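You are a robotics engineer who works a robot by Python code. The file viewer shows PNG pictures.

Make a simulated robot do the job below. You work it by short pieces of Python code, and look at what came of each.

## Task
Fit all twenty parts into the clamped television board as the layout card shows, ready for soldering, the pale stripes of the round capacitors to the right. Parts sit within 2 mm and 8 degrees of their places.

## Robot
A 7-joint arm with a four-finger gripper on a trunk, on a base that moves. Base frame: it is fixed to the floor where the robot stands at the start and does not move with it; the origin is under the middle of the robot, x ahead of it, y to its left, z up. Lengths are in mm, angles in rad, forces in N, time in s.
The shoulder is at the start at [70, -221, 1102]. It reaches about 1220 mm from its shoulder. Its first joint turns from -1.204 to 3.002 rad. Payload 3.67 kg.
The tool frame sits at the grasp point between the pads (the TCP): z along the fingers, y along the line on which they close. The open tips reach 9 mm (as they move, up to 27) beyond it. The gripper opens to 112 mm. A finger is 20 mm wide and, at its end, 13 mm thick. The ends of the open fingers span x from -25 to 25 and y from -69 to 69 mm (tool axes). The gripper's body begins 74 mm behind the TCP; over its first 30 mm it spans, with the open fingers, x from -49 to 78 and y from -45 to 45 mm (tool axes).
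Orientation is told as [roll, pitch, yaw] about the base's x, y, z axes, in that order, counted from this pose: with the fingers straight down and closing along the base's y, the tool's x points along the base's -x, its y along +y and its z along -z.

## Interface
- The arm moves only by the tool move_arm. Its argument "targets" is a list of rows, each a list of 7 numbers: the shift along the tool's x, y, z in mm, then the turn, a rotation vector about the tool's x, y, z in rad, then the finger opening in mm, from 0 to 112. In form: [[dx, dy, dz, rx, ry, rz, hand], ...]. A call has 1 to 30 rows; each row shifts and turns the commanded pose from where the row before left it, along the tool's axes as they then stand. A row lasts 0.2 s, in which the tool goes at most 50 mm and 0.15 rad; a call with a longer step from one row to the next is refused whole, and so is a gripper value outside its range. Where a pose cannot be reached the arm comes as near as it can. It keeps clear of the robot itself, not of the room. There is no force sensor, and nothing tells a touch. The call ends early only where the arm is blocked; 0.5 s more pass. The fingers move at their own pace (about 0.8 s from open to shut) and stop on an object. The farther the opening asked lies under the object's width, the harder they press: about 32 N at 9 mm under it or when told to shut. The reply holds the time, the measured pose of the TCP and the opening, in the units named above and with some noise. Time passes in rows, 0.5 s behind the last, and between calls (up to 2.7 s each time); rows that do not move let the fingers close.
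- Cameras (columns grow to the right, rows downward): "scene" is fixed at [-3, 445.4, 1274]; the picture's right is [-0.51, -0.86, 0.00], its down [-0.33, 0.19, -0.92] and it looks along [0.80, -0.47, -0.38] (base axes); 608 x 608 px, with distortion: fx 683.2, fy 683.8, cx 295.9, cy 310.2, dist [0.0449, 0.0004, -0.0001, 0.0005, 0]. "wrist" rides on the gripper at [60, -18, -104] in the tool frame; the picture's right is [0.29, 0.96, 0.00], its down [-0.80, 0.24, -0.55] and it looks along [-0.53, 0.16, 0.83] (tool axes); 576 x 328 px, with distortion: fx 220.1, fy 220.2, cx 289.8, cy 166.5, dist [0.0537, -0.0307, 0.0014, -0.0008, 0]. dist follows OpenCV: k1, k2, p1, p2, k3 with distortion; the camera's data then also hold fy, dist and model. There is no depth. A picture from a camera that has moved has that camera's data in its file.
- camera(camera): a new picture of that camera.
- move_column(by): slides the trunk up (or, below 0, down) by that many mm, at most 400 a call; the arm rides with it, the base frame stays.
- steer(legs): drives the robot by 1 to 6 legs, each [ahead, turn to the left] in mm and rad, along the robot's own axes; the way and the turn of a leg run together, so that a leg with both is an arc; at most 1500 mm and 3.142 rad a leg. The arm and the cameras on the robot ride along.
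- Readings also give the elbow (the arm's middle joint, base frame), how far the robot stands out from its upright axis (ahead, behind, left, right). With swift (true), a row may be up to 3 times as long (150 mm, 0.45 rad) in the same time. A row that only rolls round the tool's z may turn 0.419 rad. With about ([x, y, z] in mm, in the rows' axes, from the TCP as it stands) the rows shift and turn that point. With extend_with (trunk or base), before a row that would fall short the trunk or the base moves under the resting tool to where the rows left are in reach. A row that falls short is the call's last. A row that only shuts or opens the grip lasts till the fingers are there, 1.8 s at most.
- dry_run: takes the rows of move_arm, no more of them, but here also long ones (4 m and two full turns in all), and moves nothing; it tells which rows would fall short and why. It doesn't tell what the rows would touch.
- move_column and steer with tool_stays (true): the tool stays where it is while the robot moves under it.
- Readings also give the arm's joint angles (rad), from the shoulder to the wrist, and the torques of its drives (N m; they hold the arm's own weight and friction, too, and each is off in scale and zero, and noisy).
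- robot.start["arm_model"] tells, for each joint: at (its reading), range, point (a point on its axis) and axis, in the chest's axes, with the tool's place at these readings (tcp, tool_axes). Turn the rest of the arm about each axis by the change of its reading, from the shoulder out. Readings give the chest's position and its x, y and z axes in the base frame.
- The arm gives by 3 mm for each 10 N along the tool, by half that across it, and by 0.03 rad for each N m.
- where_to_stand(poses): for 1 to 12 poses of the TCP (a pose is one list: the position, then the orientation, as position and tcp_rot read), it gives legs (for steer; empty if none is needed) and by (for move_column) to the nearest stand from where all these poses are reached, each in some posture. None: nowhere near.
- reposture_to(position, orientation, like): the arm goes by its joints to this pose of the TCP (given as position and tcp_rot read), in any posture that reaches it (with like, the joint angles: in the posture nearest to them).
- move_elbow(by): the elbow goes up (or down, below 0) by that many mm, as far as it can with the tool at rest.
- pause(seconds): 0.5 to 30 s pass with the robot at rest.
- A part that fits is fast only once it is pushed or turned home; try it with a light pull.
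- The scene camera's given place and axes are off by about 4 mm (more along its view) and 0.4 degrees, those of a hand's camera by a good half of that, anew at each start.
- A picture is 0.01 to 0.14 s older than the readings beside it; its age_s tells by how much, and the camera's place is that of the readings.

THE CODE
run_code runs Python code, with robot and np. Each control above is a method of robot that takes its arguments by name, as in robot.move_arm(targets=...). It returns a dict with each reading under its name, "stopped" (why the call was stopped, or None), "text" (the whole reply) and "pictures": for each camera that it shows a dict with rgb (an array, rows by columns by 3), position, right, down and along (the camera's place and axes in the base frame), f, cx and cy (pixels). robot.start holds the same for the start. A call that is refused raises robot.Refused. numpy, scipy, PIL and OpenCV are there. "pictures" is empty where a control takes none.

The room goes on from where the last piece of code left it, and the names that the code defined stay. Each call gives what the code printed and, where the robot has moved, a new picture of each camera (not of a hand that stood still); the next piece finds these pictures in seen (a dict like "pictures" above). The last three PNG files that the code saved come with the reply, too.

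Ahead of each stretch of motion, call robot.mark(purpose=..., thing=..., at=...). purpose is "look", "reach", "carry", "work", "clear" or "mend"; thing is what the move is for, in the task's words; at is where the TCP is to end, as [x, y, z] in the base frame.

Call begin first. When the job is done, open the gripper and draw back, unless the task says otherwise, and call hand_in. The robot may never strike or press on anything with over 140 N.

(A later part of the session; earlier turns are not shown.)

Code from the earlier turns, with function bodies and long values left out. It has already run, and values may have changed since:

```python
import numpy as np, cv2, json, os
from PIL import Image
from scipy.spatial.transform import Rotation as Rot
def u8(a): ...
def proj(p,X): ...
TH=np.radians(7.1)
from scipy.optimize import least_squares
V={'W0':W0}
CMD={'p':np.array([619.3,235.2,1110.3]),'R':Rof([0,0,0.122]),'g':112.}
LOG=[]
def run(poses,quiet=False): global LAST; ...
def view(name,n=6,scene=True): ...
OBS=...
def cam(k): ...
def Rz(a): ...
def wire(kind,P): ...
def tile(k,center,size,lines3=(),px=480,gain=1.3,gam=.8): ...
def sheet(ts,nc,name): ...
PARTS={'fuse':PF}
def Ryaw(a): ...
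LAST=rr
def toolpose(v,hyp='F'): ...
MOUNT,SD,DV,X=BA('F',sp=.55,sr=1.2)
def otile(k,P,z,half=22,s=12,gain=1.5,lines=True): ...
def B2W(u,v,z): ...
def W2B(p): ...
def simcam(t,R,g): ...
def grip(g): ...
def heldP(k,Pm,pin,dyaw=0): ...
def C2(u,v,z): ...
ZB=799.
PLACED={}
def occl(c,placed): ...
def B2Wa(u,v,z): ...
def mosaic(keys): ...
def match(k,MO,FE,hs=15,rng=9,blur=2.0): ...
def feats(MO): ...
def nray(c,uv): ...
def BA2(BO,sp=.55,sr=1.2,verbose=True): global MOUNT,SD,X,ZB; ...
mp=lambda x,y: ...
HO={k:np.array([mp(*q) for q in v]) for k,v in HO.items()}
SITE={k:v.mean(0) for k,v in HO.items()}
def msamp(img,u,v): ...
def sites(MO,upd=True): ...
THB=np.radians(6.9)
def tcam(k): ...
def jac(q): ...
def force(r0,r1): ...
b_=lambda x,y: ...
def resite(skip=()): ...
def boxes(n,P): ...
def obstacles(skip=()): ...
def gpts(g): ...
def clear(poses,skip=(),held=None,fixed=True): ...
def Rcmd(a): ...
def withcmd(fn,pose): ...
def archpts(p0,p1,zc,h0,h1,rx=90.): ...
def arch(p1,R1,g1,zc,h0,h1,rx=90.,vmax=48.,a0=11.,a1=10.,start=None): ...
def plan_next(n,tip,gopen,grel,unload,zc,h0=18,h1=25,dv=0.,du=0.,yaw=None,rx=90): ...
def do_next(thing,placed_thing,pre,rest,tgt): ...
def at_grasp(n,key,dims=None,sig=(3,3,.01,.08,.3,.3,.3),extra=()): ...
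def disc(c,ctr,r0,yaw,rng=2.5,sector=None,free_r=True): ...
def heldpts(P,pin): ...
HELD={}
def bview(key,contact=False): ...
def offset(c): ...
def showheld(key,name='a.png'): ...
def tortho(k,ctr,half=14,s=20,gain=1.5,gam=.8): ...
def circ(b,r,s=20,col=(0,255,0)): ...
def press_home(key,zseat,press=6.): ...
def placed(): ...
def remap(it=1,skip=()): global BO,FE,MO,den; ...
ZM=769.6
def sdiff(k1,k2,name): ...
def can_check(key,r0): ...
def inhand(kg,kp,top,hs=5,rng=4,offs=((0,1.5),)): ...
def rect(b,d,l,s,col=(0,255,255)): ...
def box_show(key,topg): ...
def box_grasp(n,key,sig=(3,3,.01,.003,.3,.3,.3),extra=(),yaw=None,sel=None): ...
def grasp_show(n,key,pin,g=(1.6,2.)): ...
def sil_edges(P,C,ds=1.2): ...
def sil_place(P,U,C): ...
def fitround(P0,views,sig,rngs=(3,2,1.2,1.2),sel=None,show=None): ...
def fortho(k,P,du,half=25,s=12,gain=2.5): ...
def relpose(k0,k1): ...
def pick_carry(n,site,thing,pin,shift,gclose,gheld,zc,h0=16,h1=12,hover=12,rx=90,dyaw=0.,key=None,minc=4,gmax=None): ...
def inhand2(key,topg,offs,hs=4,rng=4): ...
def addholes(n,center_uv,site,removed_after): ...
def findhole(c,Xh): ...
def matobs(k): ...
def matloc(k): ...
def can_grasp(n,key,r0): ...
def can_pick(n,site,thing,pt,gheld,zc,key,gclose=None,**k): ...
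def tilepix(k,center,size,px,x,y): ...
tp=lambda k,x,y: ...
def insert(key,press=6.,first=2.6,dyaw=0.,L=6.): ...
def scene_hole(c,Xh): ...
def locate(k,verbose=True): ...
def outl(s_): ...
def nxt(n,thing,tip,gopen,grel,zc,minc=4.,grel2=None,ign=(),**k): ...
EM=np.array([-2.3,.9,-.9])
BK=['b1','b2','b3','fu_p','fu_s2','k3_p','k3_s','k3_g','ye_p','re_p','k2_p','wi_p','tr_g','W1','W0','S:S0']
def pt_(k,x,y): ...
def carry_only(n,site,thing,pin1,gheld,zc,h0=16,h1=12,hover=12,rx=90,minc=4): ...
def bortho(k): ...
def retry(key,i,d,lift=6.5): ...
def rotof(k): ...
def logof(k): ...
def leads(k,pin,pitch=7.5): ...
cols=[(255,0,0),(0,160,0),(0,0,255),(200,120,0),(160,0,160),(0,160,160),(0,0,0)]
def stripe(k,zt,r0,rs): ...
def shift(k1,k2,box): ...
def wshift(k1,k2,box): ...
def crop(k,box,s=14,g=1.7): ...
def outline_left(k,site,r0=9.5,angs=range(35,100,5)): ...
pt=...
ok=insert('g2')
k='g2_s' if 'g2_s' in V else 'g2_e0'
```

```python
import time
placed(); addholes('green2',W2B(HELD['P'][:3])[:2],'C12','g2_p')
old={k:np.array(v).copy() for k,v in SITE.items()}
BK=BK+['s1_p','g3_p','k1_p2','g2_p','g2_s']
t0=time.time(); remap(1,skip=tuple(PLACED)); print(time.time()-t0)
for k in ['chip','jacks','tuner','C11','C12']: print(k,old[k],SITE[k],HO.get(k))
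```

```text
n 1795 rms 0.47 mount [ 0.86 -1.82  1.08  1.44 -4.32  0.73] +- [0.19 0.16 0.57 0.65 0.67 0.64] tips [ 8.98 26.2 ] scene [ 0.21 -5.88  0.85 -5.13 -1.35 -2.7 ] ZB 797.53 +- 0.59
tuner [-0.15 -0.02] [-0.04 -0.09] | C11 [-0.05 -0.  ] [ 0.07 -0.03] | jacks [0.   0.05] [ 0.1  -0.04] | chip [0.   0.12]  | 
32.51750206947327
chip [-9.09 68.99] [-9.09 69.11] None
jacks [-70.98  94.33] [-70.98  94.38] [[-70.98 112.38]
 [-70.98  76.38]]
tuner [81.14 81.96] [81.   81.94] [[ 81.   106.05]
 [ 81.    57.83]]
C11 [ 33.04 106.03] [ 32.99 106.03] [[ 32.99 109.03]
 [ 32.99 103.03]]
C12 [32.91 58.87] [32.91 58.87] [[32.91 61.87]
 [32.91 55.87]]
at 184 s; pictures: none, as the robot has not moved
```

```python
def bo(k,uv,hu,hv,s,z=None,gain=1.3,lines=()):
    c=cam(k); z=ZB if z is None else z; tu=hu-(np.arange(int(2*hu*s))+.5)/s; tv=hv-(np.arange(int(2*hv*s))+.5)/s; Vv,Uu=np.meshgrid(uv[1]+tv,uv[0]+tu)
    q=proj(c,B2W(0,0,z)+np.stack([Uu,Vv,0*Uu],-1)@Rz(TH).T).astype(np.float32)
    b=u8(255*np.clip(cv2.remap(c['rgb'].astype(np.float32),q[...,0],q[...,1],cv2.INTER_CUBIC)*gain/255,0,1)**.8).copy()
    for t in range(-int(hv)//5*5,int(hv)+1,5): x=int((hv-t)*s); cv2.line(b,(x,0),(x,12 if t else 30),(0,255,0),1); cv2.putText(b,str(t),(x+2,24),0,.35,(0,255,0),1)
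    for t in range(-int(hu)//5*5,int(hu)+1,5): y=int((hu-t)*s); cv2.line(b,(0,y),(12 if t else 30,y),(0,255,0),1); cv2.putText(b,str(t),(14,y-2),0,.35,(0,255,0),1)
    for L in lines: cv2.polylines(b,[np.array([[(hv-(p[1]-uv[1]))*s*16,(hu-(p[0]-uv[0]))*s*16] for p in L]).astype(np.int32)],False,(255,0,255),1,cv2.LINE_AA,4)
    cv2.putText(b,k,(40,44),0,.5,(255,255,0),1); return b
Image.fromarray(np.vstack([bo(k,SITE['chip'],14,34,18) for k in ['g2_p','g3_p','g2_s']])).save('a.png')
Pc=PARTS['chip']; cands=[]
for k in V:
    try: c=cam(k)
    except Exception: continue
    d=Pc[:3]-c['position']; z=d@c['along']; u=proj(c,Pc[:3])
    if z>0 and 10<u[0]<566 and 10<u[1]<200 and z/np.linalg.norm(d)>.55: cands.append((round(np.linalg.norm(d)),k,u.round()))
print(sorted(cands,key=lambda x:x[0]))
```

```text
[(159, 'ye_g', array([207., 123.])), (185, 'k2_c', array([112.,  94.])), (186, 'k2_g', array([110.,  93.])), (215, 'dr_c', array([120., 179.])), (216, 'dr_g', array([118., 178.])), (239, 's2_g', array([27., 76.])), (239, 's2_c', array([25., 76.])), (242, 'or_l', array([263., 196.])), (245, 'or_h', array([254., 194.])), (280, 's1_c', array([ 57., 174.])), (281, 's1_g', array([ 57., 172.])), (473, 'W1', array([205.,  60.])), (503, 'W0', array([237., 132.]))]
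at 184 s; pictures: a.png
```

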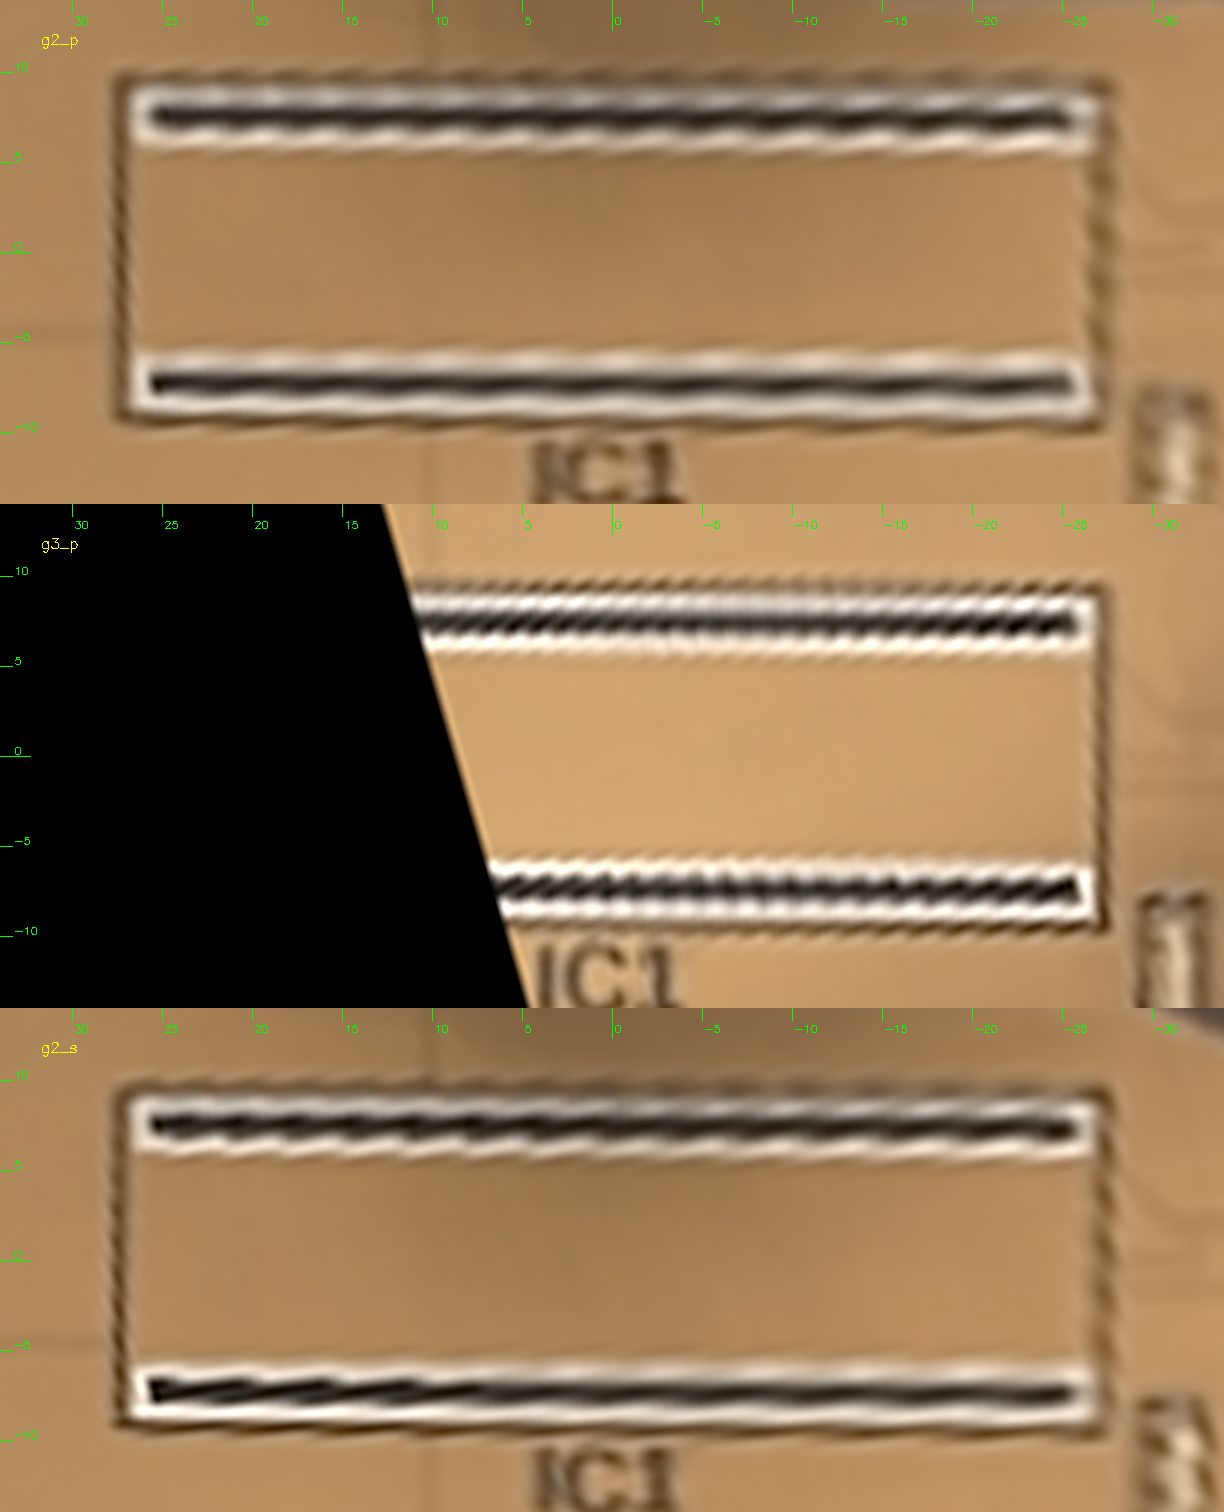

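```python
print(np.degrees(TH),np.degrees(THB))
uvc=W2B(Pc[:3])[:2]; print(uvc,Pc)
Image.fromarray(np.vstack([bo(k,uvc,14,34,18,z=ZM+4,gain=2.2) for k in ['ye_g','k2_g','dr_g']])).save('a.png')
sheet([tile(k,Pc[:3],75,px=600,gain=2) for k in ['ye_g','k2_g','s2_g','S:g2_s']],2,'b.png')
```

```text
7.1 6.9
[-77.02 263.68] [680.98  95.14 769.6    0.12  17.33  50.95   3.87]
at 184 s; pictures: a.png, b.png
```

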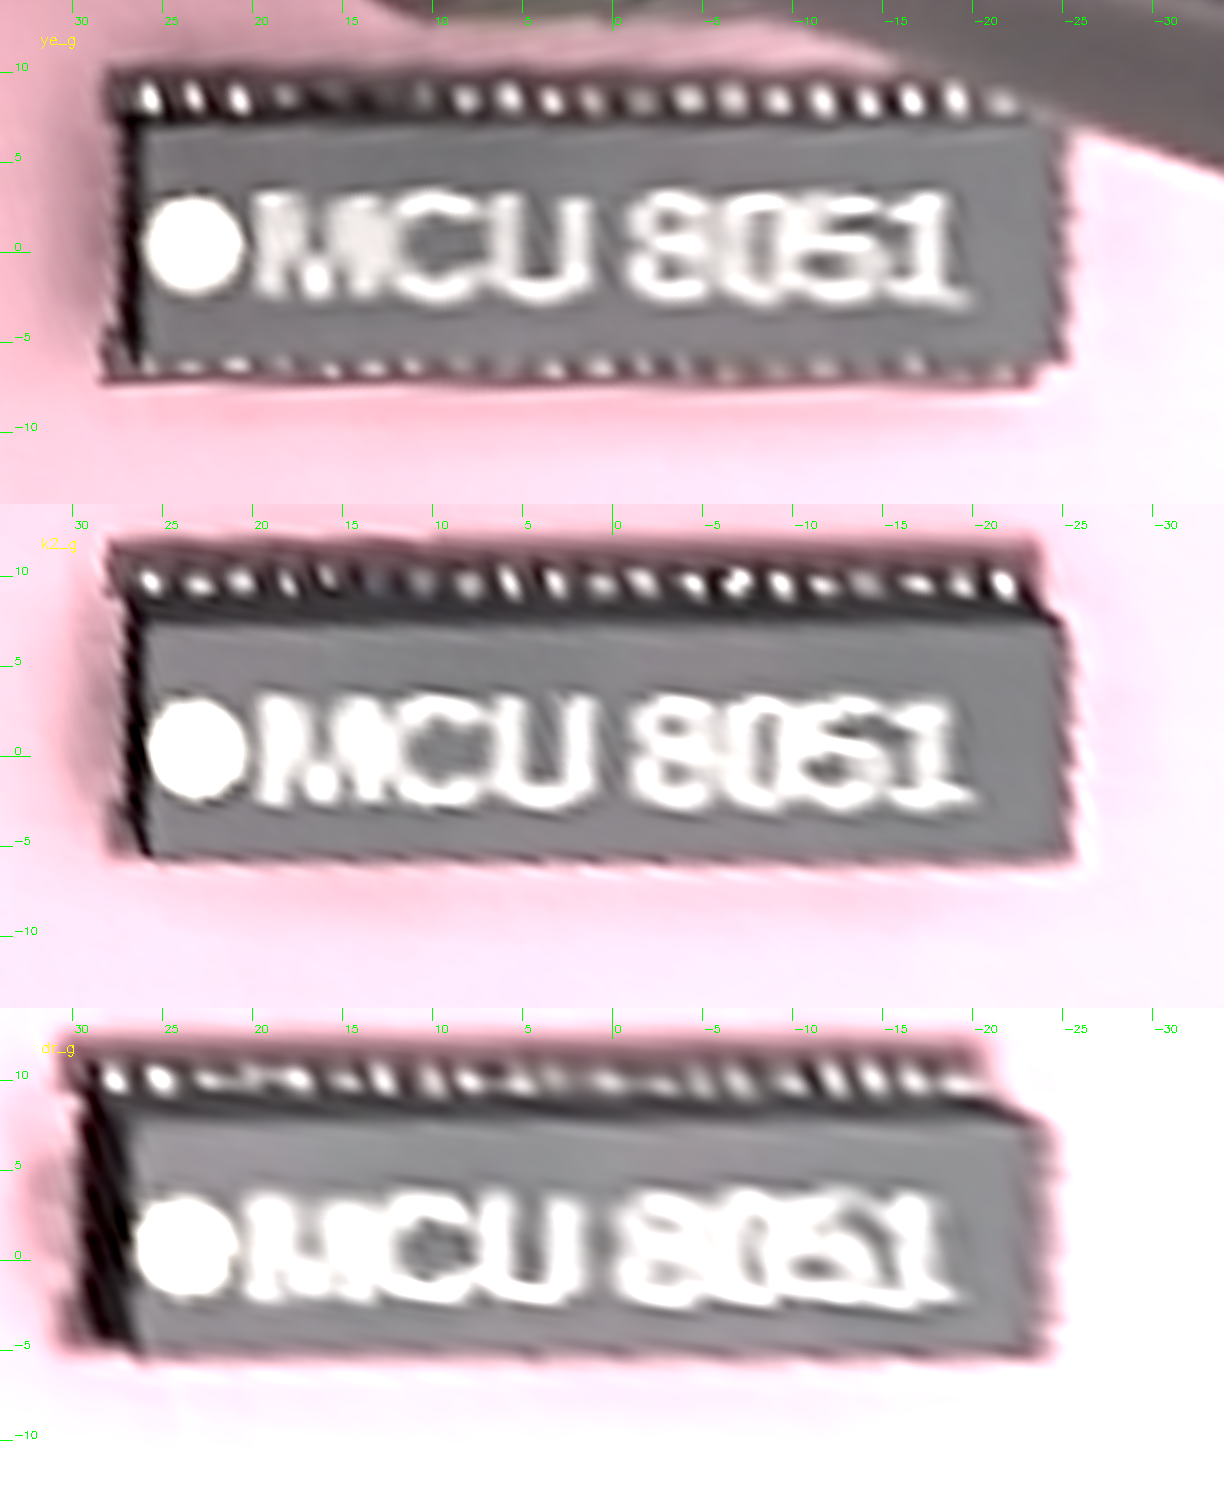

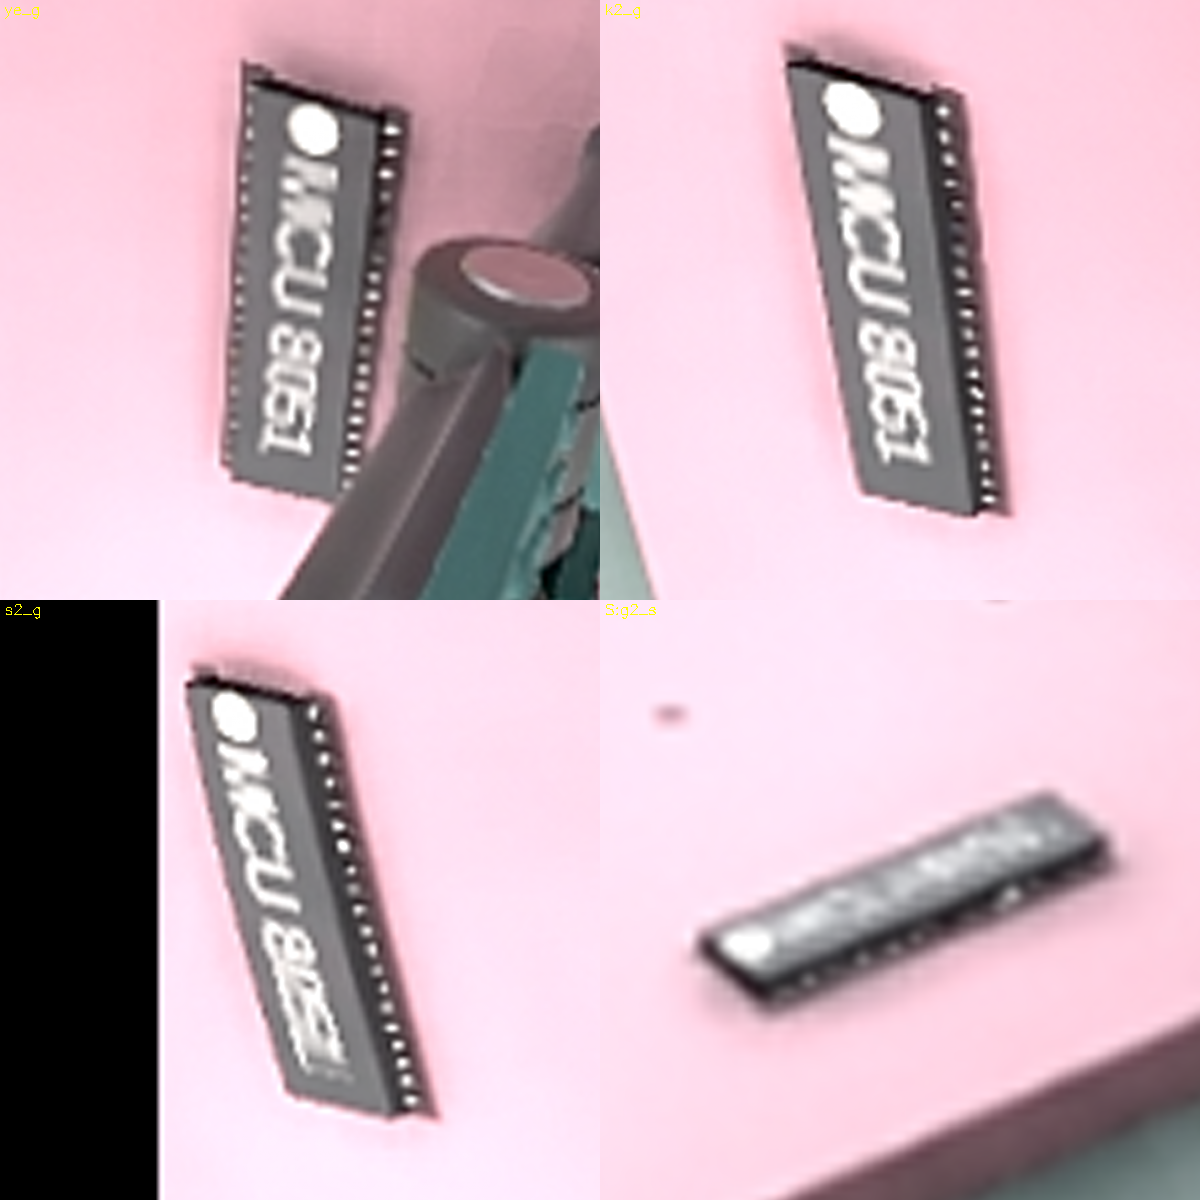

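```python
PARTS['chip']=np.r_[B2W(uvc[0]+.5,uvc[1]+.35,ZM),THB,15.5,51.5,4.]
HELD['unload']=6.0
ok=nxt('chip','chip IC1',2.2,27,20,866,h0=22,h1=12,dv=.9,du=-.2)
if ok:
    view('ch_g'); c=matloc('ch_g'); pin=c['Rt'].T@(PARTS['chip'][:3]-c['t']); print(pin,c['t']-CMD['p'],Rot.from_matrix(c['Rt']@Ryaw(THB).T).as_rotvec()*1e3); grasp_show('chip','ch_g',pin)
```

```text
11 rows; clearances {'mat': 1.9, 'C12': 2.6, 'chip': 5.0, 'board': 6.2, 'C22': 14.6}
released, opening 20.2
t 187.5 rows 11 pos [681.2, 95.8, 800.9] err [-2.22  0.28  1.6 ] rot err mrad [ 2.24  0.01 -0.13] grip 27.5 stopped None
matloc ['h_trafo0', 'h_trafo1', 'h_trafo2', 'h_trafo3', 'h_blk30', 'h_blk31', 'h_yellow0', 'h_blk20', 'h_blk21', 'h_driver0', 'h_driver1', 'h_driver2', 'h_driver3'] [ 0.22 -0.51  0.27  0.77  0.7  -0.99]
[-0.25  0.04 30.81] [-2.1   0.24  1.11] [ 1.2  -1.11 -3.27]
at 187 s; pictures: scene, wrist, a.png
```

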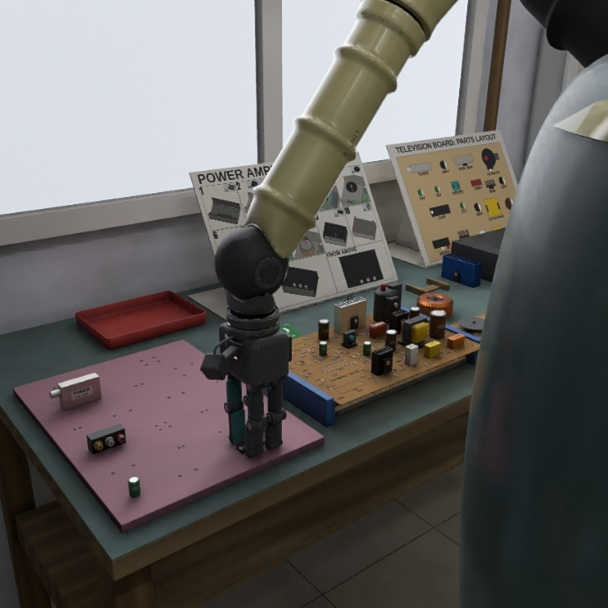

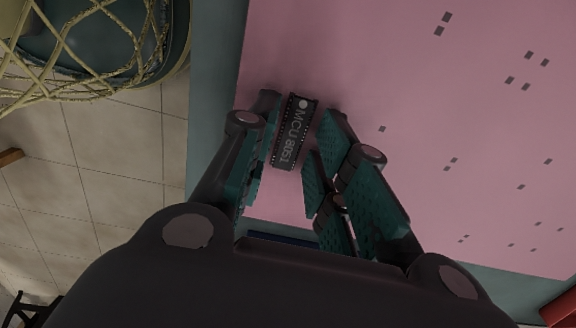

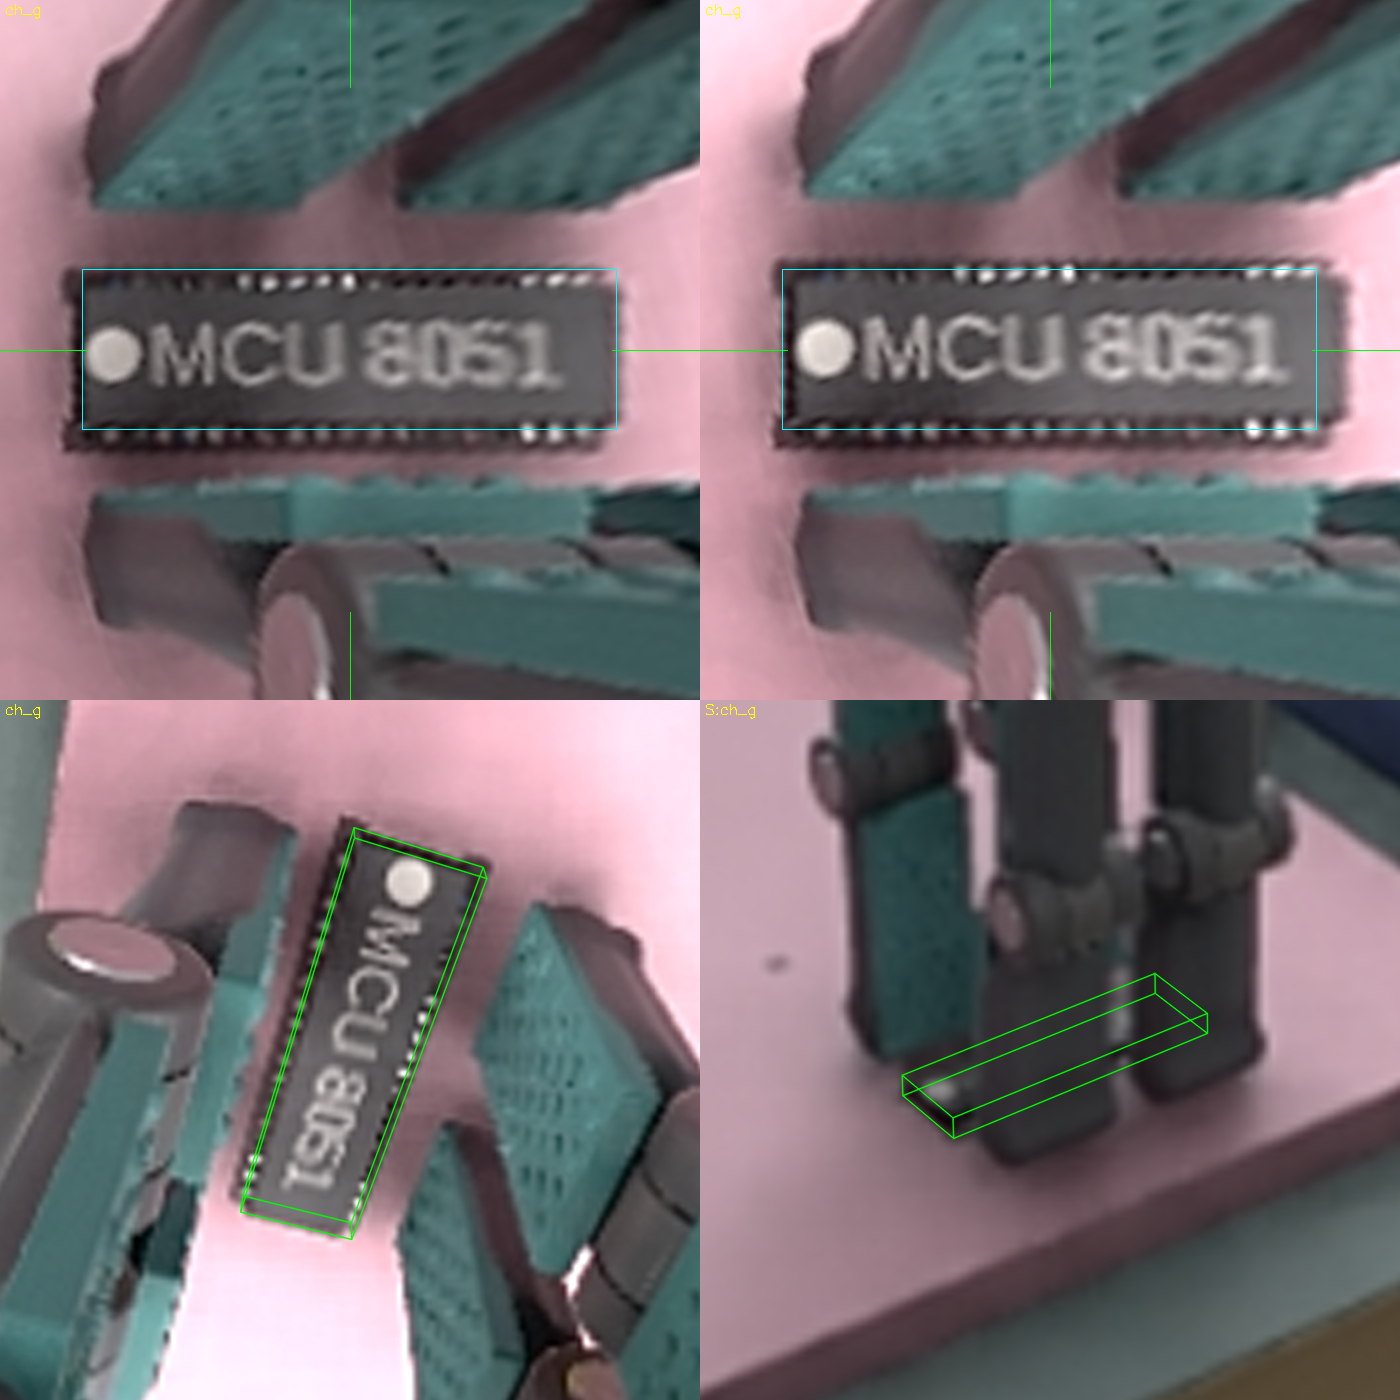

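```python
pin=np.array([-.4,-.43,30.81]); cg=cam('ch_g'); Xb=cg['t']+cg['Rt']@pin
p1=CMD['p']+CMD['R']@[0,-.65,3.1]
robot.mark(purpose='reach',thing='chip IC1',at=(p1+EM).tolist())
run([(p1,CMD['R'],CMD['g'])],quiet=True)
view('ch_h'); c1=relpose('ch_g','ch_h'); pin1=c1['Rt'].T@(Xb-c1['t']); print('pin',pin1,LAST['position'])
if 27.1<pin1[2]<28.5:
    run([(p1,CMD['R'],4.)],quiet=True); print('closed',LAST['grip_width'])
    view('ch_c'); c1=relpose('ch_g','ch_c'); pin1=c1['Rt'].T@(Xb-c1['t']); print('pin',pin1); grasp_show('chip','ch_c',pin1,g=(2,2.4))
else: grasp_show('chip','ch_h',pin1)
```

```text
moved [-0.26 -0.19 -0.95  0.15  0.22  0.35] n 20
pin [-0.24 -0.14 29.86] [682.0, 95.2, 800.1]
at 188 s; pictures: scene, wrist, a.png
```

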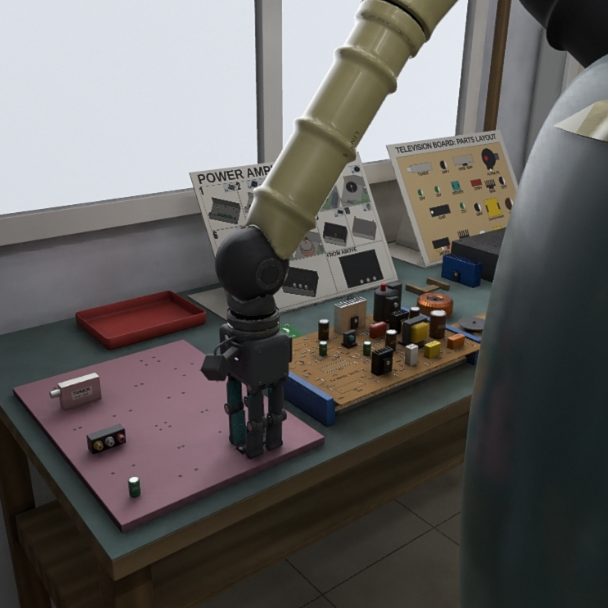

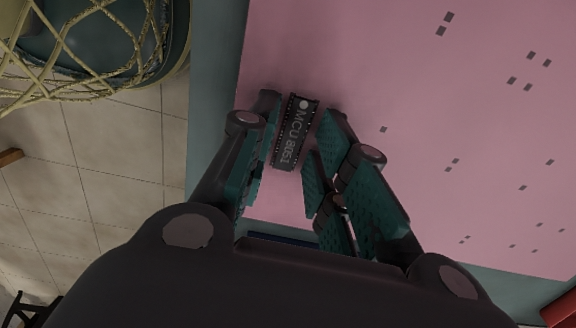

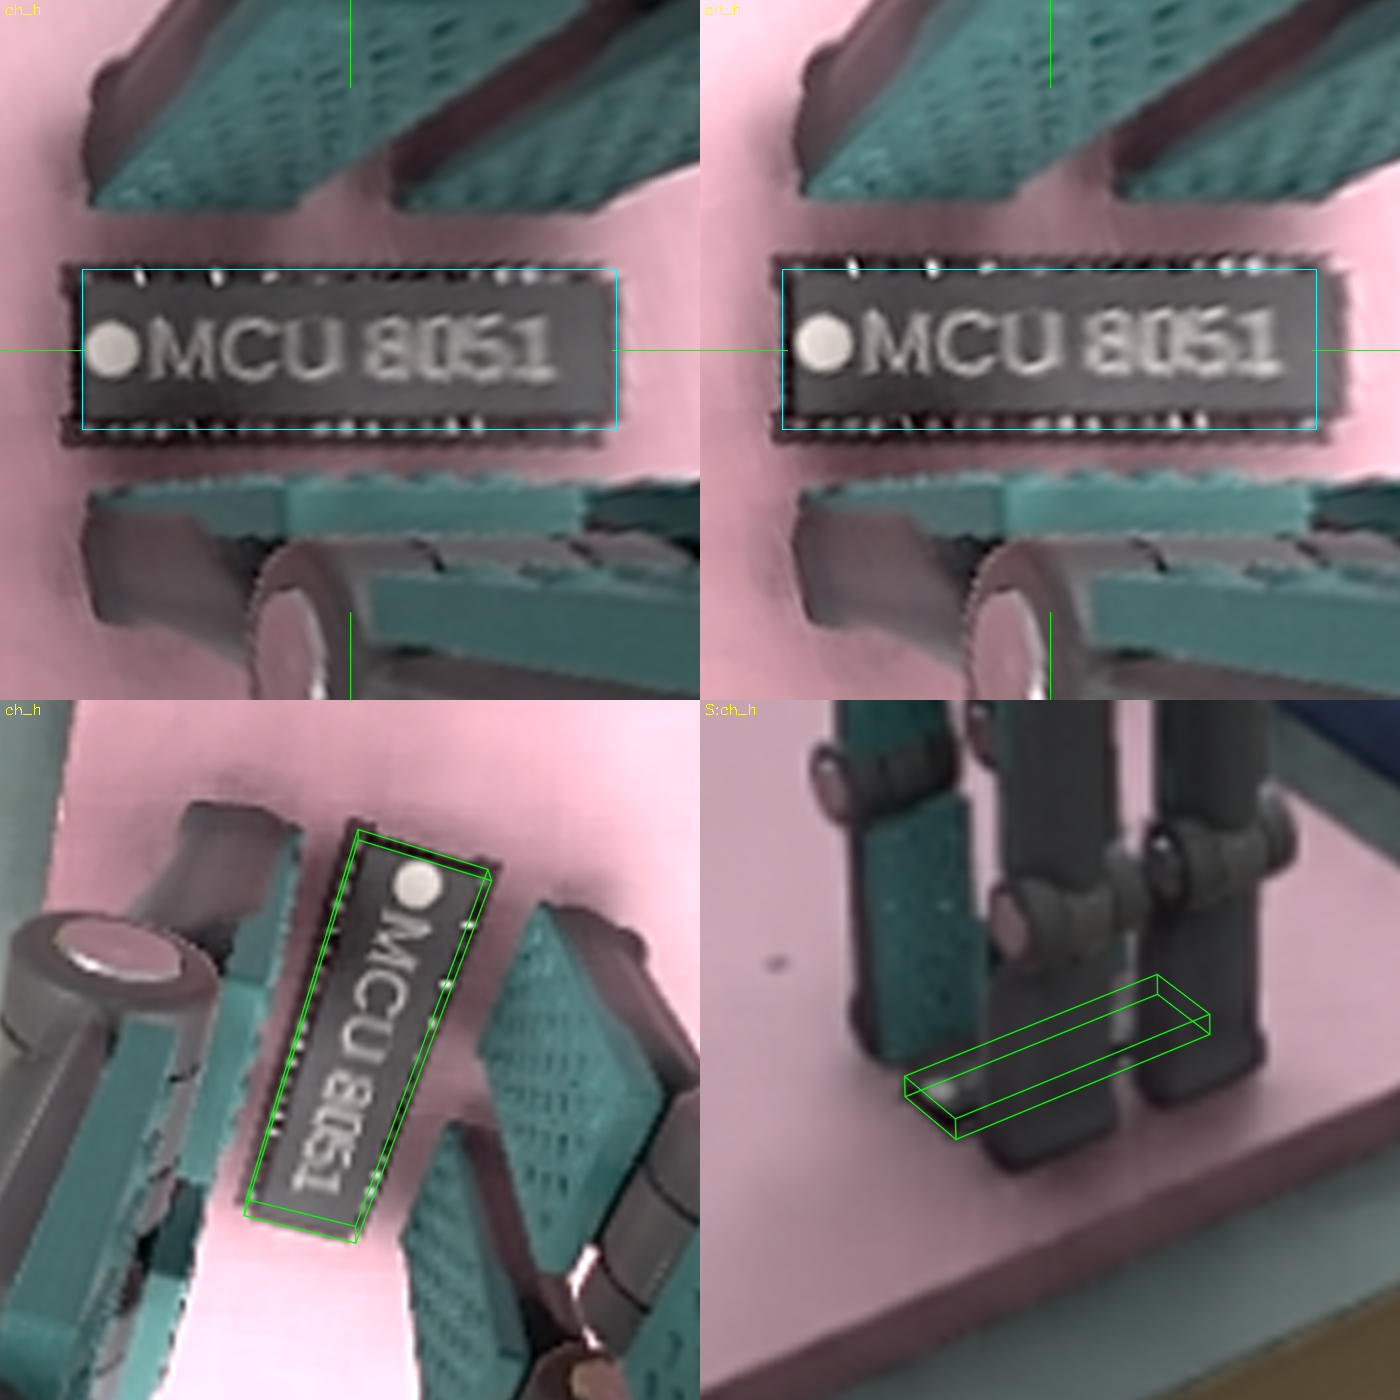

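```python
for k in ['g2_g','g2_c','g2_p','ch_g','ch_h']:
    r=logof(k); print(k,V[k]['cmd']['p'],'read',r['position'],'chest',r['chest position'],r['joint torques'],r['trunk travel left (down, up)'])
print(force(logof('ch_g'),logof('ch_h')))
# model-free reference: free-air torques at similar poses
print(jac(np.array(LAST['joint angles']))[:3].round(2))
for k in ['fu_p','or_g','ye_g','g3_g','g2_g','k3_g','re_g']:
    print(k,'tcp over mat %.1f'%(cam(k)['t'][2]-ZM),'true-cmd',cam(k)['t']-V[k]['cmd']['p'],V[k]['g'])
```

```text
g2_g [727.98 181.67 803.17] read [727.1, 180.6, 802.6] chest [131.2, 7.2, 1101.0] [42.58, 9.39, 13.28, -3.86, -0.42, -0.15, 0.38] [-550.0, 290.0]
g2_c [727.53 181.72 803.17] read [727.2, 180.5, 803.4] chest [131.1, 7.2, 1101.0] [41.83, 8.78, 13.27, -4.24, -0.37, -0.07, 0.38] [-550.0, 290.0]
g2_p [818.23 -93.78 843.26] read [816.6, -95.9, 842.0] chest [131.1, 7.0, 1100.1] [39.83, -6.57, 14.47, -3.52, -0.45, -0.12, 0.42] [-550.0, 290.0]
ch_g [683.42  95.52 799.3 ] read [681.2, 95.8, 800.9] chest [130.4, 6.3, 1102.1] [38.3, 6.43, 11.71, -2.24, -0.4, -0.14, 0.44] [-550.0, 290.0]
ch_h [682.78  95.44 796.2 ] read [682.0, 95.2, 800.1] chest [130.2, 6.2, 1102.2] [34.13, 3.79, 11.94, -0.52, -0.22, -0.7, 0.45] [-550.0, 290.0]
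(array([ 1.99, -3.77,  7.58]), array([-0.14,  0.39,  0.05,  0.02,  0.13, -0.23, -0.01]))
[[ 0.3   0.19 -0.11 -0.63 -0.13 -0.02 -0.  ]
 [ 0.   -0.2   0.53 -0.14  0.01 -0.22 -0.  ]
 [ 0.49  0.15  0.26 -0.14 -0.    0.   -0.  ]]
fu_p tcp over mat 70.4 true-cmd [-0.97  0.77 -1.63] 13.4
or_g tcp over mat 31.5 true-cmd [-1.95  0.52 -1.62] 26.2
ye_g tcp over mat 34.9 true-cmd [-2.26  0.46  0.62] 25.3
g3_g tcp over mat 32.7 true-cmd [-1.98  1.13 -0.84] 25.5
g2_g tcp over mat 32.0 true-cmd [-1.44  0.48 -1.53] 25.0
k3_g tcp over mat 41.6 true-cmd [-2.77  2.15 -0.54] 29.2
re_g tcp over mat 34.3 true-cmd [-2.51  1.   -0.95] 26.4
at 188 s; pictures: none, as the robot has not moved
```

```python
for i in range(1,len(LOG)):
    a_,b_=LOG[i-1],LOG[i]; d=b_['cmd']['p']-a_['cmd']['p']
    if np.linalg.norm(d)<12 and W2B(b_['cmd']['p'])[1]>150 or (i>len(LOG)-9 and np.linalg.norm(d)<16):
        F,res=force(a_['r'],b_['r']); print(i,'t',b_['r']['time_s'],'dcmd',d.round(1),'dread',(np.array(b_['r']['position'])-a_['r']['position']).round(1),'g',b_['cmd']['g'],'F',F.round(1),'dj6 %.2f'%(b_['r']['joint torques'][5]-a_['r']['joint torques'][5]),'z',round(b_['r']['position'][2]-ZM,1))
def tipsw(k,g,zt=26.8):
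    c=cam(k); L=[]
    for sy in (1,-1):
        for sx in (1,-1):
            q=np.array([[sx*x-.75,sy*y+.25,zt] for x,y in [(5,g/2),(25,g/2),(25,g/2+13),(5,g/2+13),(5,g/2)]]); L.append(c['t']+q@c['Rt'].T)
    return L
DV['ch_h']=DV['ch_g']
sheet([tile('S:ch_g',PARTS['chip'][:3],80,tipsw('ch_g',27.5)+[(w,(255,0,255)) for w in wire('box',PARTS['chip'])],px=750,gain=2),tile('S:ch_h',PARTS['chip'][:3],80,px=750,gain=2)],2,'a.png')
```

```text
12 t 23.6 dcmd [-0.4 -1.2  0. ] dread [ 1.8 -1.8  0.5] g 2.0 F [-0.2  0.5  0.2] dj6 -0.09 z 42.9
18 t 33.5 dcmd [-0.9  0.4 -0. ] dread [-1.   1.8  0.1] g 13.0 F [ 0.5  0.4 -0. ] dj6 0.01 z 50.9
24 t 44.0 dcmd [0. 0. 0.] dread [ 0.2 -0.2 -0.1] g 2.0 F [-0.3 -0.4  1.1] dj6 0.05 z 35.7
33 t 55.8 dcmd [0. 0. 0.] dread [ 0.2 -0.2 -0.1] g 2.0 F [-0.2 -0.   0.5] dj6 0.04 z 33.8
39 t 66.0 dcmd [-0.  0.  1.] dread [1.7 1.4 2.7] g 4.0 F [ 0.5  0.  -0.2] dj6 0.00 z 55.5
46 t 77.5 dcmd [-0.8  1.  -0. ] dread [-0.9 -0.2 -0.4] g 2.4000000000000004 F [-0.2  0.2 -0.7] dj6 0.02 z 40.2
61 t 98.5 dcmd [1.5 0.4 0. ] dread [ 1.4 -1.4  0.8] g 36.0 F [-0.8 -0.4  1.5] dj6 -0.11 z 56.9
67 t 109.6 dcmd [0. 0. 0.] dread [ 0.3  0.4 -0.8] g 6.0 F [ 0.2 -0.2  0.9] dj6 0.14 z 56.2
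74 t 120.1 dcmd [0. 0. 0.] dread [ 0.2 -0.3 -0.3] g 1.0 F [-0.3 -0.1 -0.5] dj6 0.07 z 39.4
80 t 129.2 dcmd [-0.6  0.7 -0. ] dread [-1.6  0.1  1.1] g 0.0 F [-0.7 -0.9  1.1] dj6 0.02 z 36.4
86 t 137.9 dcmd [-0.5 -0.3 -0. ] dread [ 0.  -0.3  0. ] g 0.0 F [-1.2 -0.5  1.8] dj6 0.08 z 34.4
92 t 146.8 dcmd [-0.3 -0.  -2. ] dread [-1.2  0.4 -0.6] g 4.0 F [ 0.1  0.5 -0.9] dj6 0.15 z 56.7
98 t 157.2 dcmd [-1.2  0.3 -0. ] dread [-3.3 -0.7  0.7] g 2.4000000000000004 F [-1.  -0.5  1.1] dj6 0.17 z 42.8
117 t 179.6 dcmd [-0.5  0.  -0. ] dread [ 0.1 -0.1  0.8] g 0.0 F [-0.7 -1.1  1.8] dj6 0.08 z 33.8
119 t 183.3 dcmd [-0.8  0.2 -9.3] dread [-1.   1.6 -5.7] g 0.0 F [-0.5  0.8  3.6] dj6 -0.03 z 66.7
120 t 184.1 dcmd [ 0.   0.  -9.6] dread [-0.2 -0.1 -6.2] g 0.0 F [-1.8 -2.1 10.3] dj6 -0.36 z 60.5
121 t 184.8 dcmd [0. 0. 6.] dread [ 0.2 -0.2 -0.3] g 20.0 F [  3.3   2.2 -14.7] dj6 0.37 z 60.2
123 t 187.8 dcmd [-0.6 -0.1 -3.1] dread [ 0.8 -0.6 -0.8] g 27.0 F [ 2.  -3.8  7.6] dj6 -0.56 z 30.5
at 188 s; pictures: a.png
```

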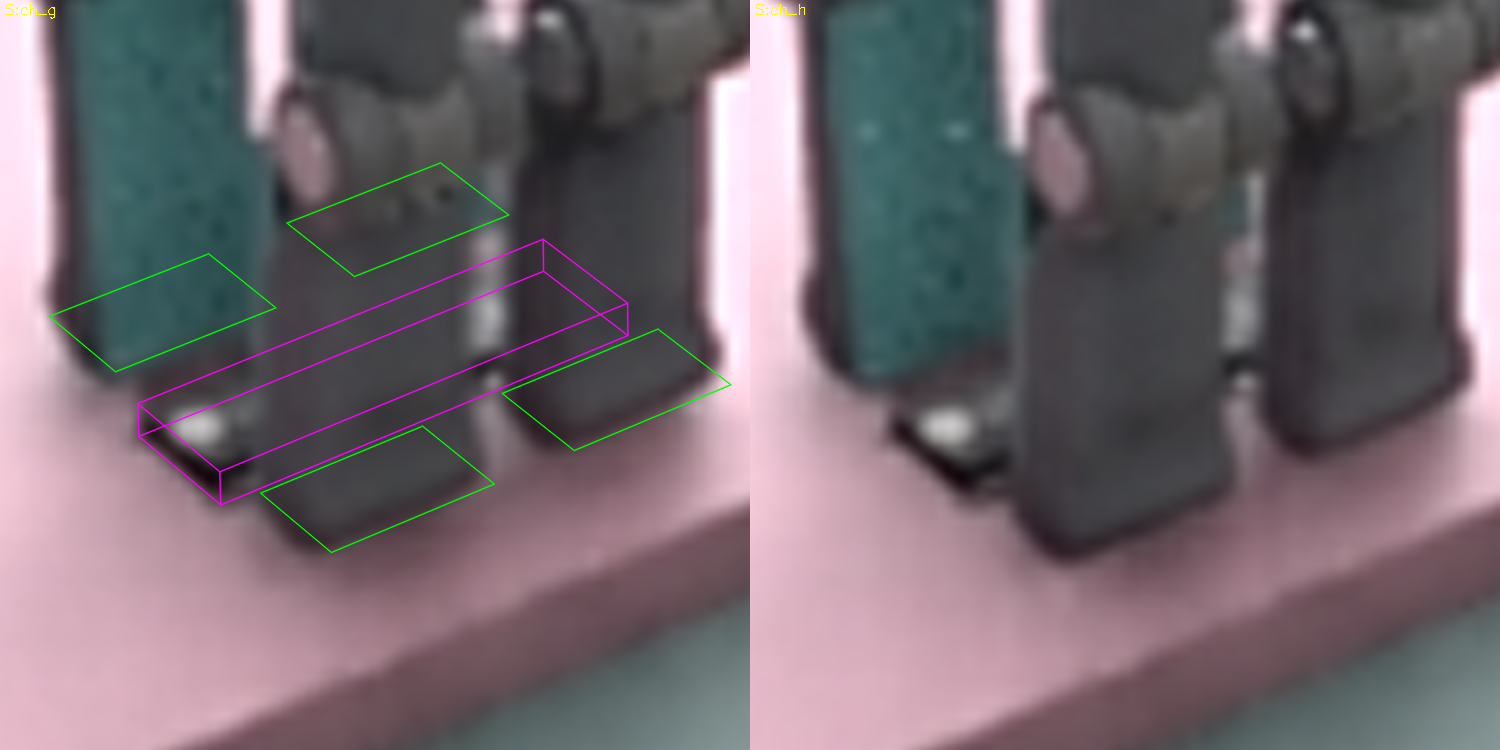

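```python
for n,x in X.items(): print(n,W2B(x).round(1),len(OBS[n]))
Image.fromarray(np.vstack([bo(k,W2B(PARTS['chip'][:3])[:2],14,34,16,z=ZM,gain=2.2) for k in ['ye_g','k2_g','ch_g']])).save('a.png')
c1=relpose('ch_g','ch_h'); print(Rot.from_matrix(c1['Rt']@cam('ch_g')['Rt'].T).as_rotvec()*1e3, np.array(logof('ch_h')['tcp_rot'])-logof('ch_g')['tcp_rot'])
```

```text
matNL [-116.7  468.6  770.2] 3
matNR [-116.4  179.9  769. ] 3
matFL [271.8 468.1 768.9] 3
green1 [-76.5 433.9 790.7] 6
green2 [-21.4 343.9 790.2] 6
green3 [-21.7 208.7 790.1] 6
blk1 [103.7 433.1 801.2] 6
blk2 [ 38.3 273.5 801.2] 6
blk3 [101.8 208.8 801.8] 2
brown [165.3 313.6 811.8] 5
dot [-76.8 287.  773.8] 5
hole [179.4 243.6 770.1] 4
screw1 [ 91.6 368.2 788.7] 5
jFL [ 30.8 441.4 791.9] 3
jBL [ 44.1 441.5 793.4] 3
jBR [ 44.8 396.2 791.7] 3
jFR [ 31.5 396.4 791.1] 3
knobU [199.  269.5 807.9] 4
knobL [199.  269.6 790. ] 4
flyred [224.6 273.7 839.5] 2
s1BL [ 96.9 383.4 770. ] 3
s1BR [ 98.6 353.4 768. ] 3
tuTR [161.  375.1 805.6] 3
tuBR [159.7 376.1 770.2] 3
redtxt [-21.4 424.8 793.2] 5
fusetxt [-76.2 364.2 787. ] 4
h_trafo0 [180.  243.4 769.5] 6
h_trafo2 [152.1 243.4 769.5] 5
h_trafo1 [179.8 213.5 769.5] 5
h_trafo3 [152.  213.5 769.5] 5
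h_blk30 [103.  212.1 769.2] 4
h_blk31 [103.  204.7 769.3] 4
h_brown1 [166.3 308.4 769.2] 4
h_yellow0 [-21.6 284.5 769.4] 5
h_yellow1 [-21.7 262.6 769.4] 5
h_sink20 [103.3 295.5 769.2] 3
h_brown0 [166.5 318.5 769.4] 2
h_sink21 [103.3 271.5 769.3] 3
h_fuse1 [-76.3 352.9 769.4] 4
h_fuse0 [-76.2 374.9 769.4] 3
h_red1 [-21.  410.2 769.6] 2
moved [-0.26 -0.19 -0.95  0.15  0.22  0.35] n 20
[0.15 0.22 0.35] [0. 0. 0.]
at 188 s; pictures: a.png
```

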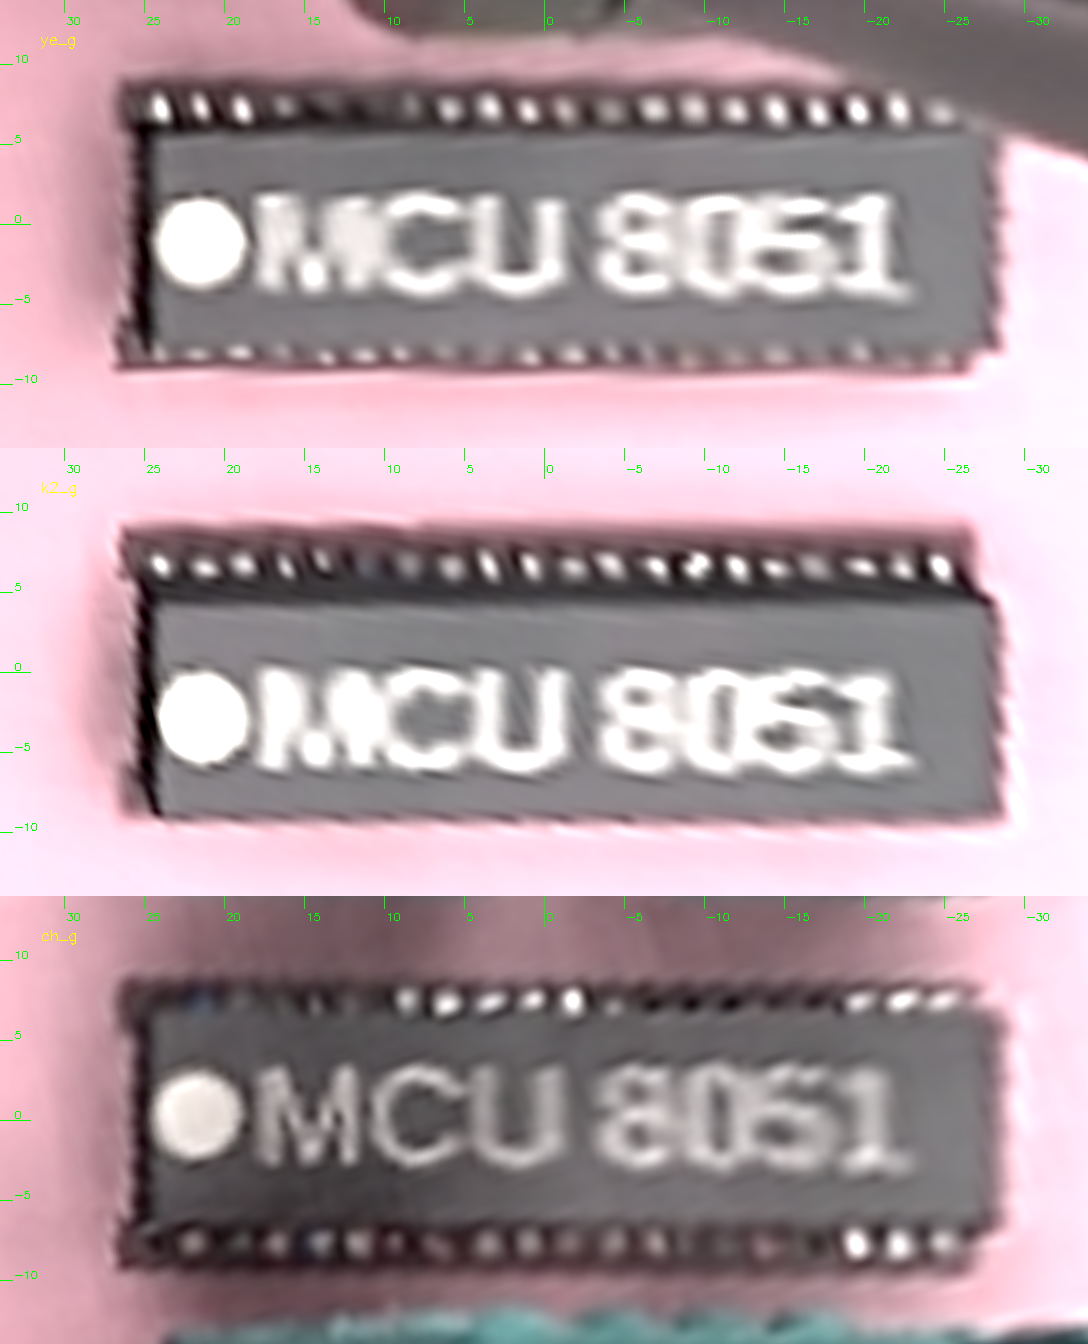

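```python
free=[k for k in V if k.endswith('_g') or k.endswith('_p') or k in('b1','b2','b3','k1_p2','k1_p4','k1_p5','or_h','or_l')]
free=[k for k in free if k not in('ch_g',) and logof(k) is not None]
Q=np.array([logof(k)['joint angles'] for k in free]); T=np.array([logof(k)['joint torques'] for k in free]); print(len(free))
AM=robot.start['arm_model']; print(str(AM)[:900])
```

```text
40
{'at': [2.25985, 0.22969, 1.36258, 1.92859, 2.20226, 1.33448, -1.59261], 'range': [[-1.15192, 2.96706], [-0.40143, 2.56563], [-2.56563, 2.56563], [0.03491, 2.51327], [-2.86234, 2.86234], [-2.00713, 2.00713], [-3.00197, 3.00197]], 'point': [[69.8, -136.0, 0.1], [69.8, -221.3, 0.1], [187.0, -256.8, 96.7], [471.7, -304.7, 321.5], [504.5, -151.0, 306.6], [511.3, 166.3, 230.3], [511.3, 166.3, 175.3]], 'axis': [[0.0, -1.0, 0.0002], [0.6359, -0.0001, -0.7717], [0.7515, -0.2275, 0.6193], [-0.5859, 0.2014, 0.785], [0.0209, 0.9721, -0.2338], [-0.9998, 0.0215, 0.0002], [-0.0002, 0.0004, -1.0]], 'slides': [False, False, False, False, False, False, False], 'tcp': [511.3, 166.4, 8.8], 'tool_axes': [[-1.0, -0.0004, 0.0002], [-0.0004, 1.0, 0.0004], [-0.0002, 0.0004, -1.0]]}
at 188 s; pictures: none, as the robot has not moved
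```

```python
def frames(q):
    R=np.eye(3); out=[]; ax=[]
    for i in range(7):
        a_=R@np.array(AM['axis'][i]); R=Rot.from_rotvec(a_*(q[i]-AM['at'][i])).as_matrix()@R; out.append(R); ax.append(a_)
    return out,ax
def gfeat(q):
    Rs,ax=frames(q); F=np.zeros((7,21))
    for i in range(7):
        for j in range(i,7): F[i,3*j:3*j+3]=np.cross(ax[i],Rs[j].T)[:,2]
    return F
def gfit(keys):
    G=np.array([gfeat(np.array(logof(k)['joint angles'])) for k in keys]); T=np.array([logof(k)['joint torques'] for k in keys]); sg=np.array([.6,.5,.4,.3,.1,.1,.05])
    s=least_squares(lambda x:np.r_[(((G@x[:21])*(1+x[21:28])+x[28:]-T)/sg).ravel(),x[:21]/30,x[21:28]/.05,x[28:]/1.5],np.zeros(35),loss='soft_l1'); return s.x
GX=gfit(free)
def absF(r):
    q=np.array(r['joint angles']); dt=np.array(r['joint torques'])-((gfeat(q)@GX[:21])*(1+GX[21:28])+GX[28:]); J=jac(q); F=np.linalg.lstsq(J[:3].T,-dt,rcond=None)[0]; return F,dt
for k in free[-14:]+['k1_e0','k1_e1','k1_e2','k1_e7','g2_e0','g2_c','ch_g','ch_h']:
    F,dt=absF(logof(k)); print(k,F.round(1),dt.round(2),'e_z %.1f'%(cam(k)['t'][2]-V[k]['cmd']['p'][2]))
```

```text
wh_p [ 0.6  0.5 -1.1] [ 0.48  0.3   0.01  0.13 -0.02 -0.05 -0.05] e_z -0.7
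dr_g [ 0.3  0.3 -0.7] [ 0.2   0.35  0.2   0.12 -0.01 -0.01 -0.01] e_z -0.1
dr_p [ 0.5  0.6 -0.3] [ 0.06  0.38 -0.24  0.17 -0.07 -0.07  0.04] e_z -0.6
g3_g [ 0.5 -0.1 -0.5] [ 0.26 -0.27  0.09  0.27 -0.03 -0.02  0.04] e_z -0.8
g3_p [-0.3 -0.4  0.5] [-0.2  -0.09  0.11 -0.01 -0.05 -0.06  0.01] e_z -0.8
s1_g [-0.6 -0.2  1.7] [-1.09 -0.08 -0.4   0.05 -0.05 -0.03  0.04] e_z 0.5
s1_p [-0.9 -1.1  1.8] [-0.71 -0.68  0.08 -0.21  0.02  0.03 -0.01] e_z -0.7
k1_g [0.2 0.  0.1] [-0.02 -0.27 -0.19  0.21 -0.03 -0.04  0.01] e_z -0.3
k1_p [-0.  -0.4  0.1] [-0.03 -0.27  0.05  0.07  0.03 -0.03  0.04] e_z -0.9
k1_p2 [-0.8 -0.3  1.4] [-0.99  0.26  0.11 -0.2   0.11  0.09 -0.07] e_z 0.3
k1_p4 [ 0.2 -0.1 -0.1] [ 0.03 -0.1   0.01  0.15 -0.06 -0.04 -0.  ] e_z 0.7
k1_p5 [-0.6  0.6  0.1] [-0.11  0.59 -0.05 -0.5   0.11  0.06 -0.06] e_z 1.3
g2_g [ 0.4  0.4 -1.4] [ 0.57  0.4   0.3   0.12 -0.01 -0.05 -0.01] e_z -1.5
g2_p [ 0.1 -0.4 -0. ] [ 0.1  -0.44  0.05  0.1  -0.02 -0.03  0.03] e_z -1.2
k1_e0 [-1.5 -0.9  6.8] [-4.04 -0.4  -1.78  0.52  0.   -0.18 -0.05] e_z 2.8
k1_e1 [ 0.6 -2.6  7. ] [-4.74 -0.97 -1.26  2.06  0.5  -0.07  0.07] e_z 2.7
k1_e2 [ 1.3 -3.4  4.2] [-3.12 -1.19  0.08  2.1   0.72 -0.17  0.09] e_z 1.7
k1_e7 [-4.   1.  -1.5] [ 1.93  0.59  0.7  -2.6  -0.63 -0.55 -0.02] e_z -0.8
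g2_e0 [-0.9 -0.   4.1] [-2.38  0.42 -0.92  0.13 -0.08 -0.07 -0.01] e_z 1.4
g2_c [-0.2 -0.6  0.3] [-0.16 -0.2   0.27 -0.22  0.04  0.03 -0.02] e_z -0.5
ch_g [ 0.1 -0.3  0.5] [-0.43  0.16  0.16  0.1  -0.01 -0.03  0.04] e_z 1.1
ch_h [ 2.1 -4.1  8.2] [-4.66 -2.48  0.4   1.8   0.16 -0.59  0.05] e_z 3.3
at 188 s; pictures: none, as the robot has not moved
```

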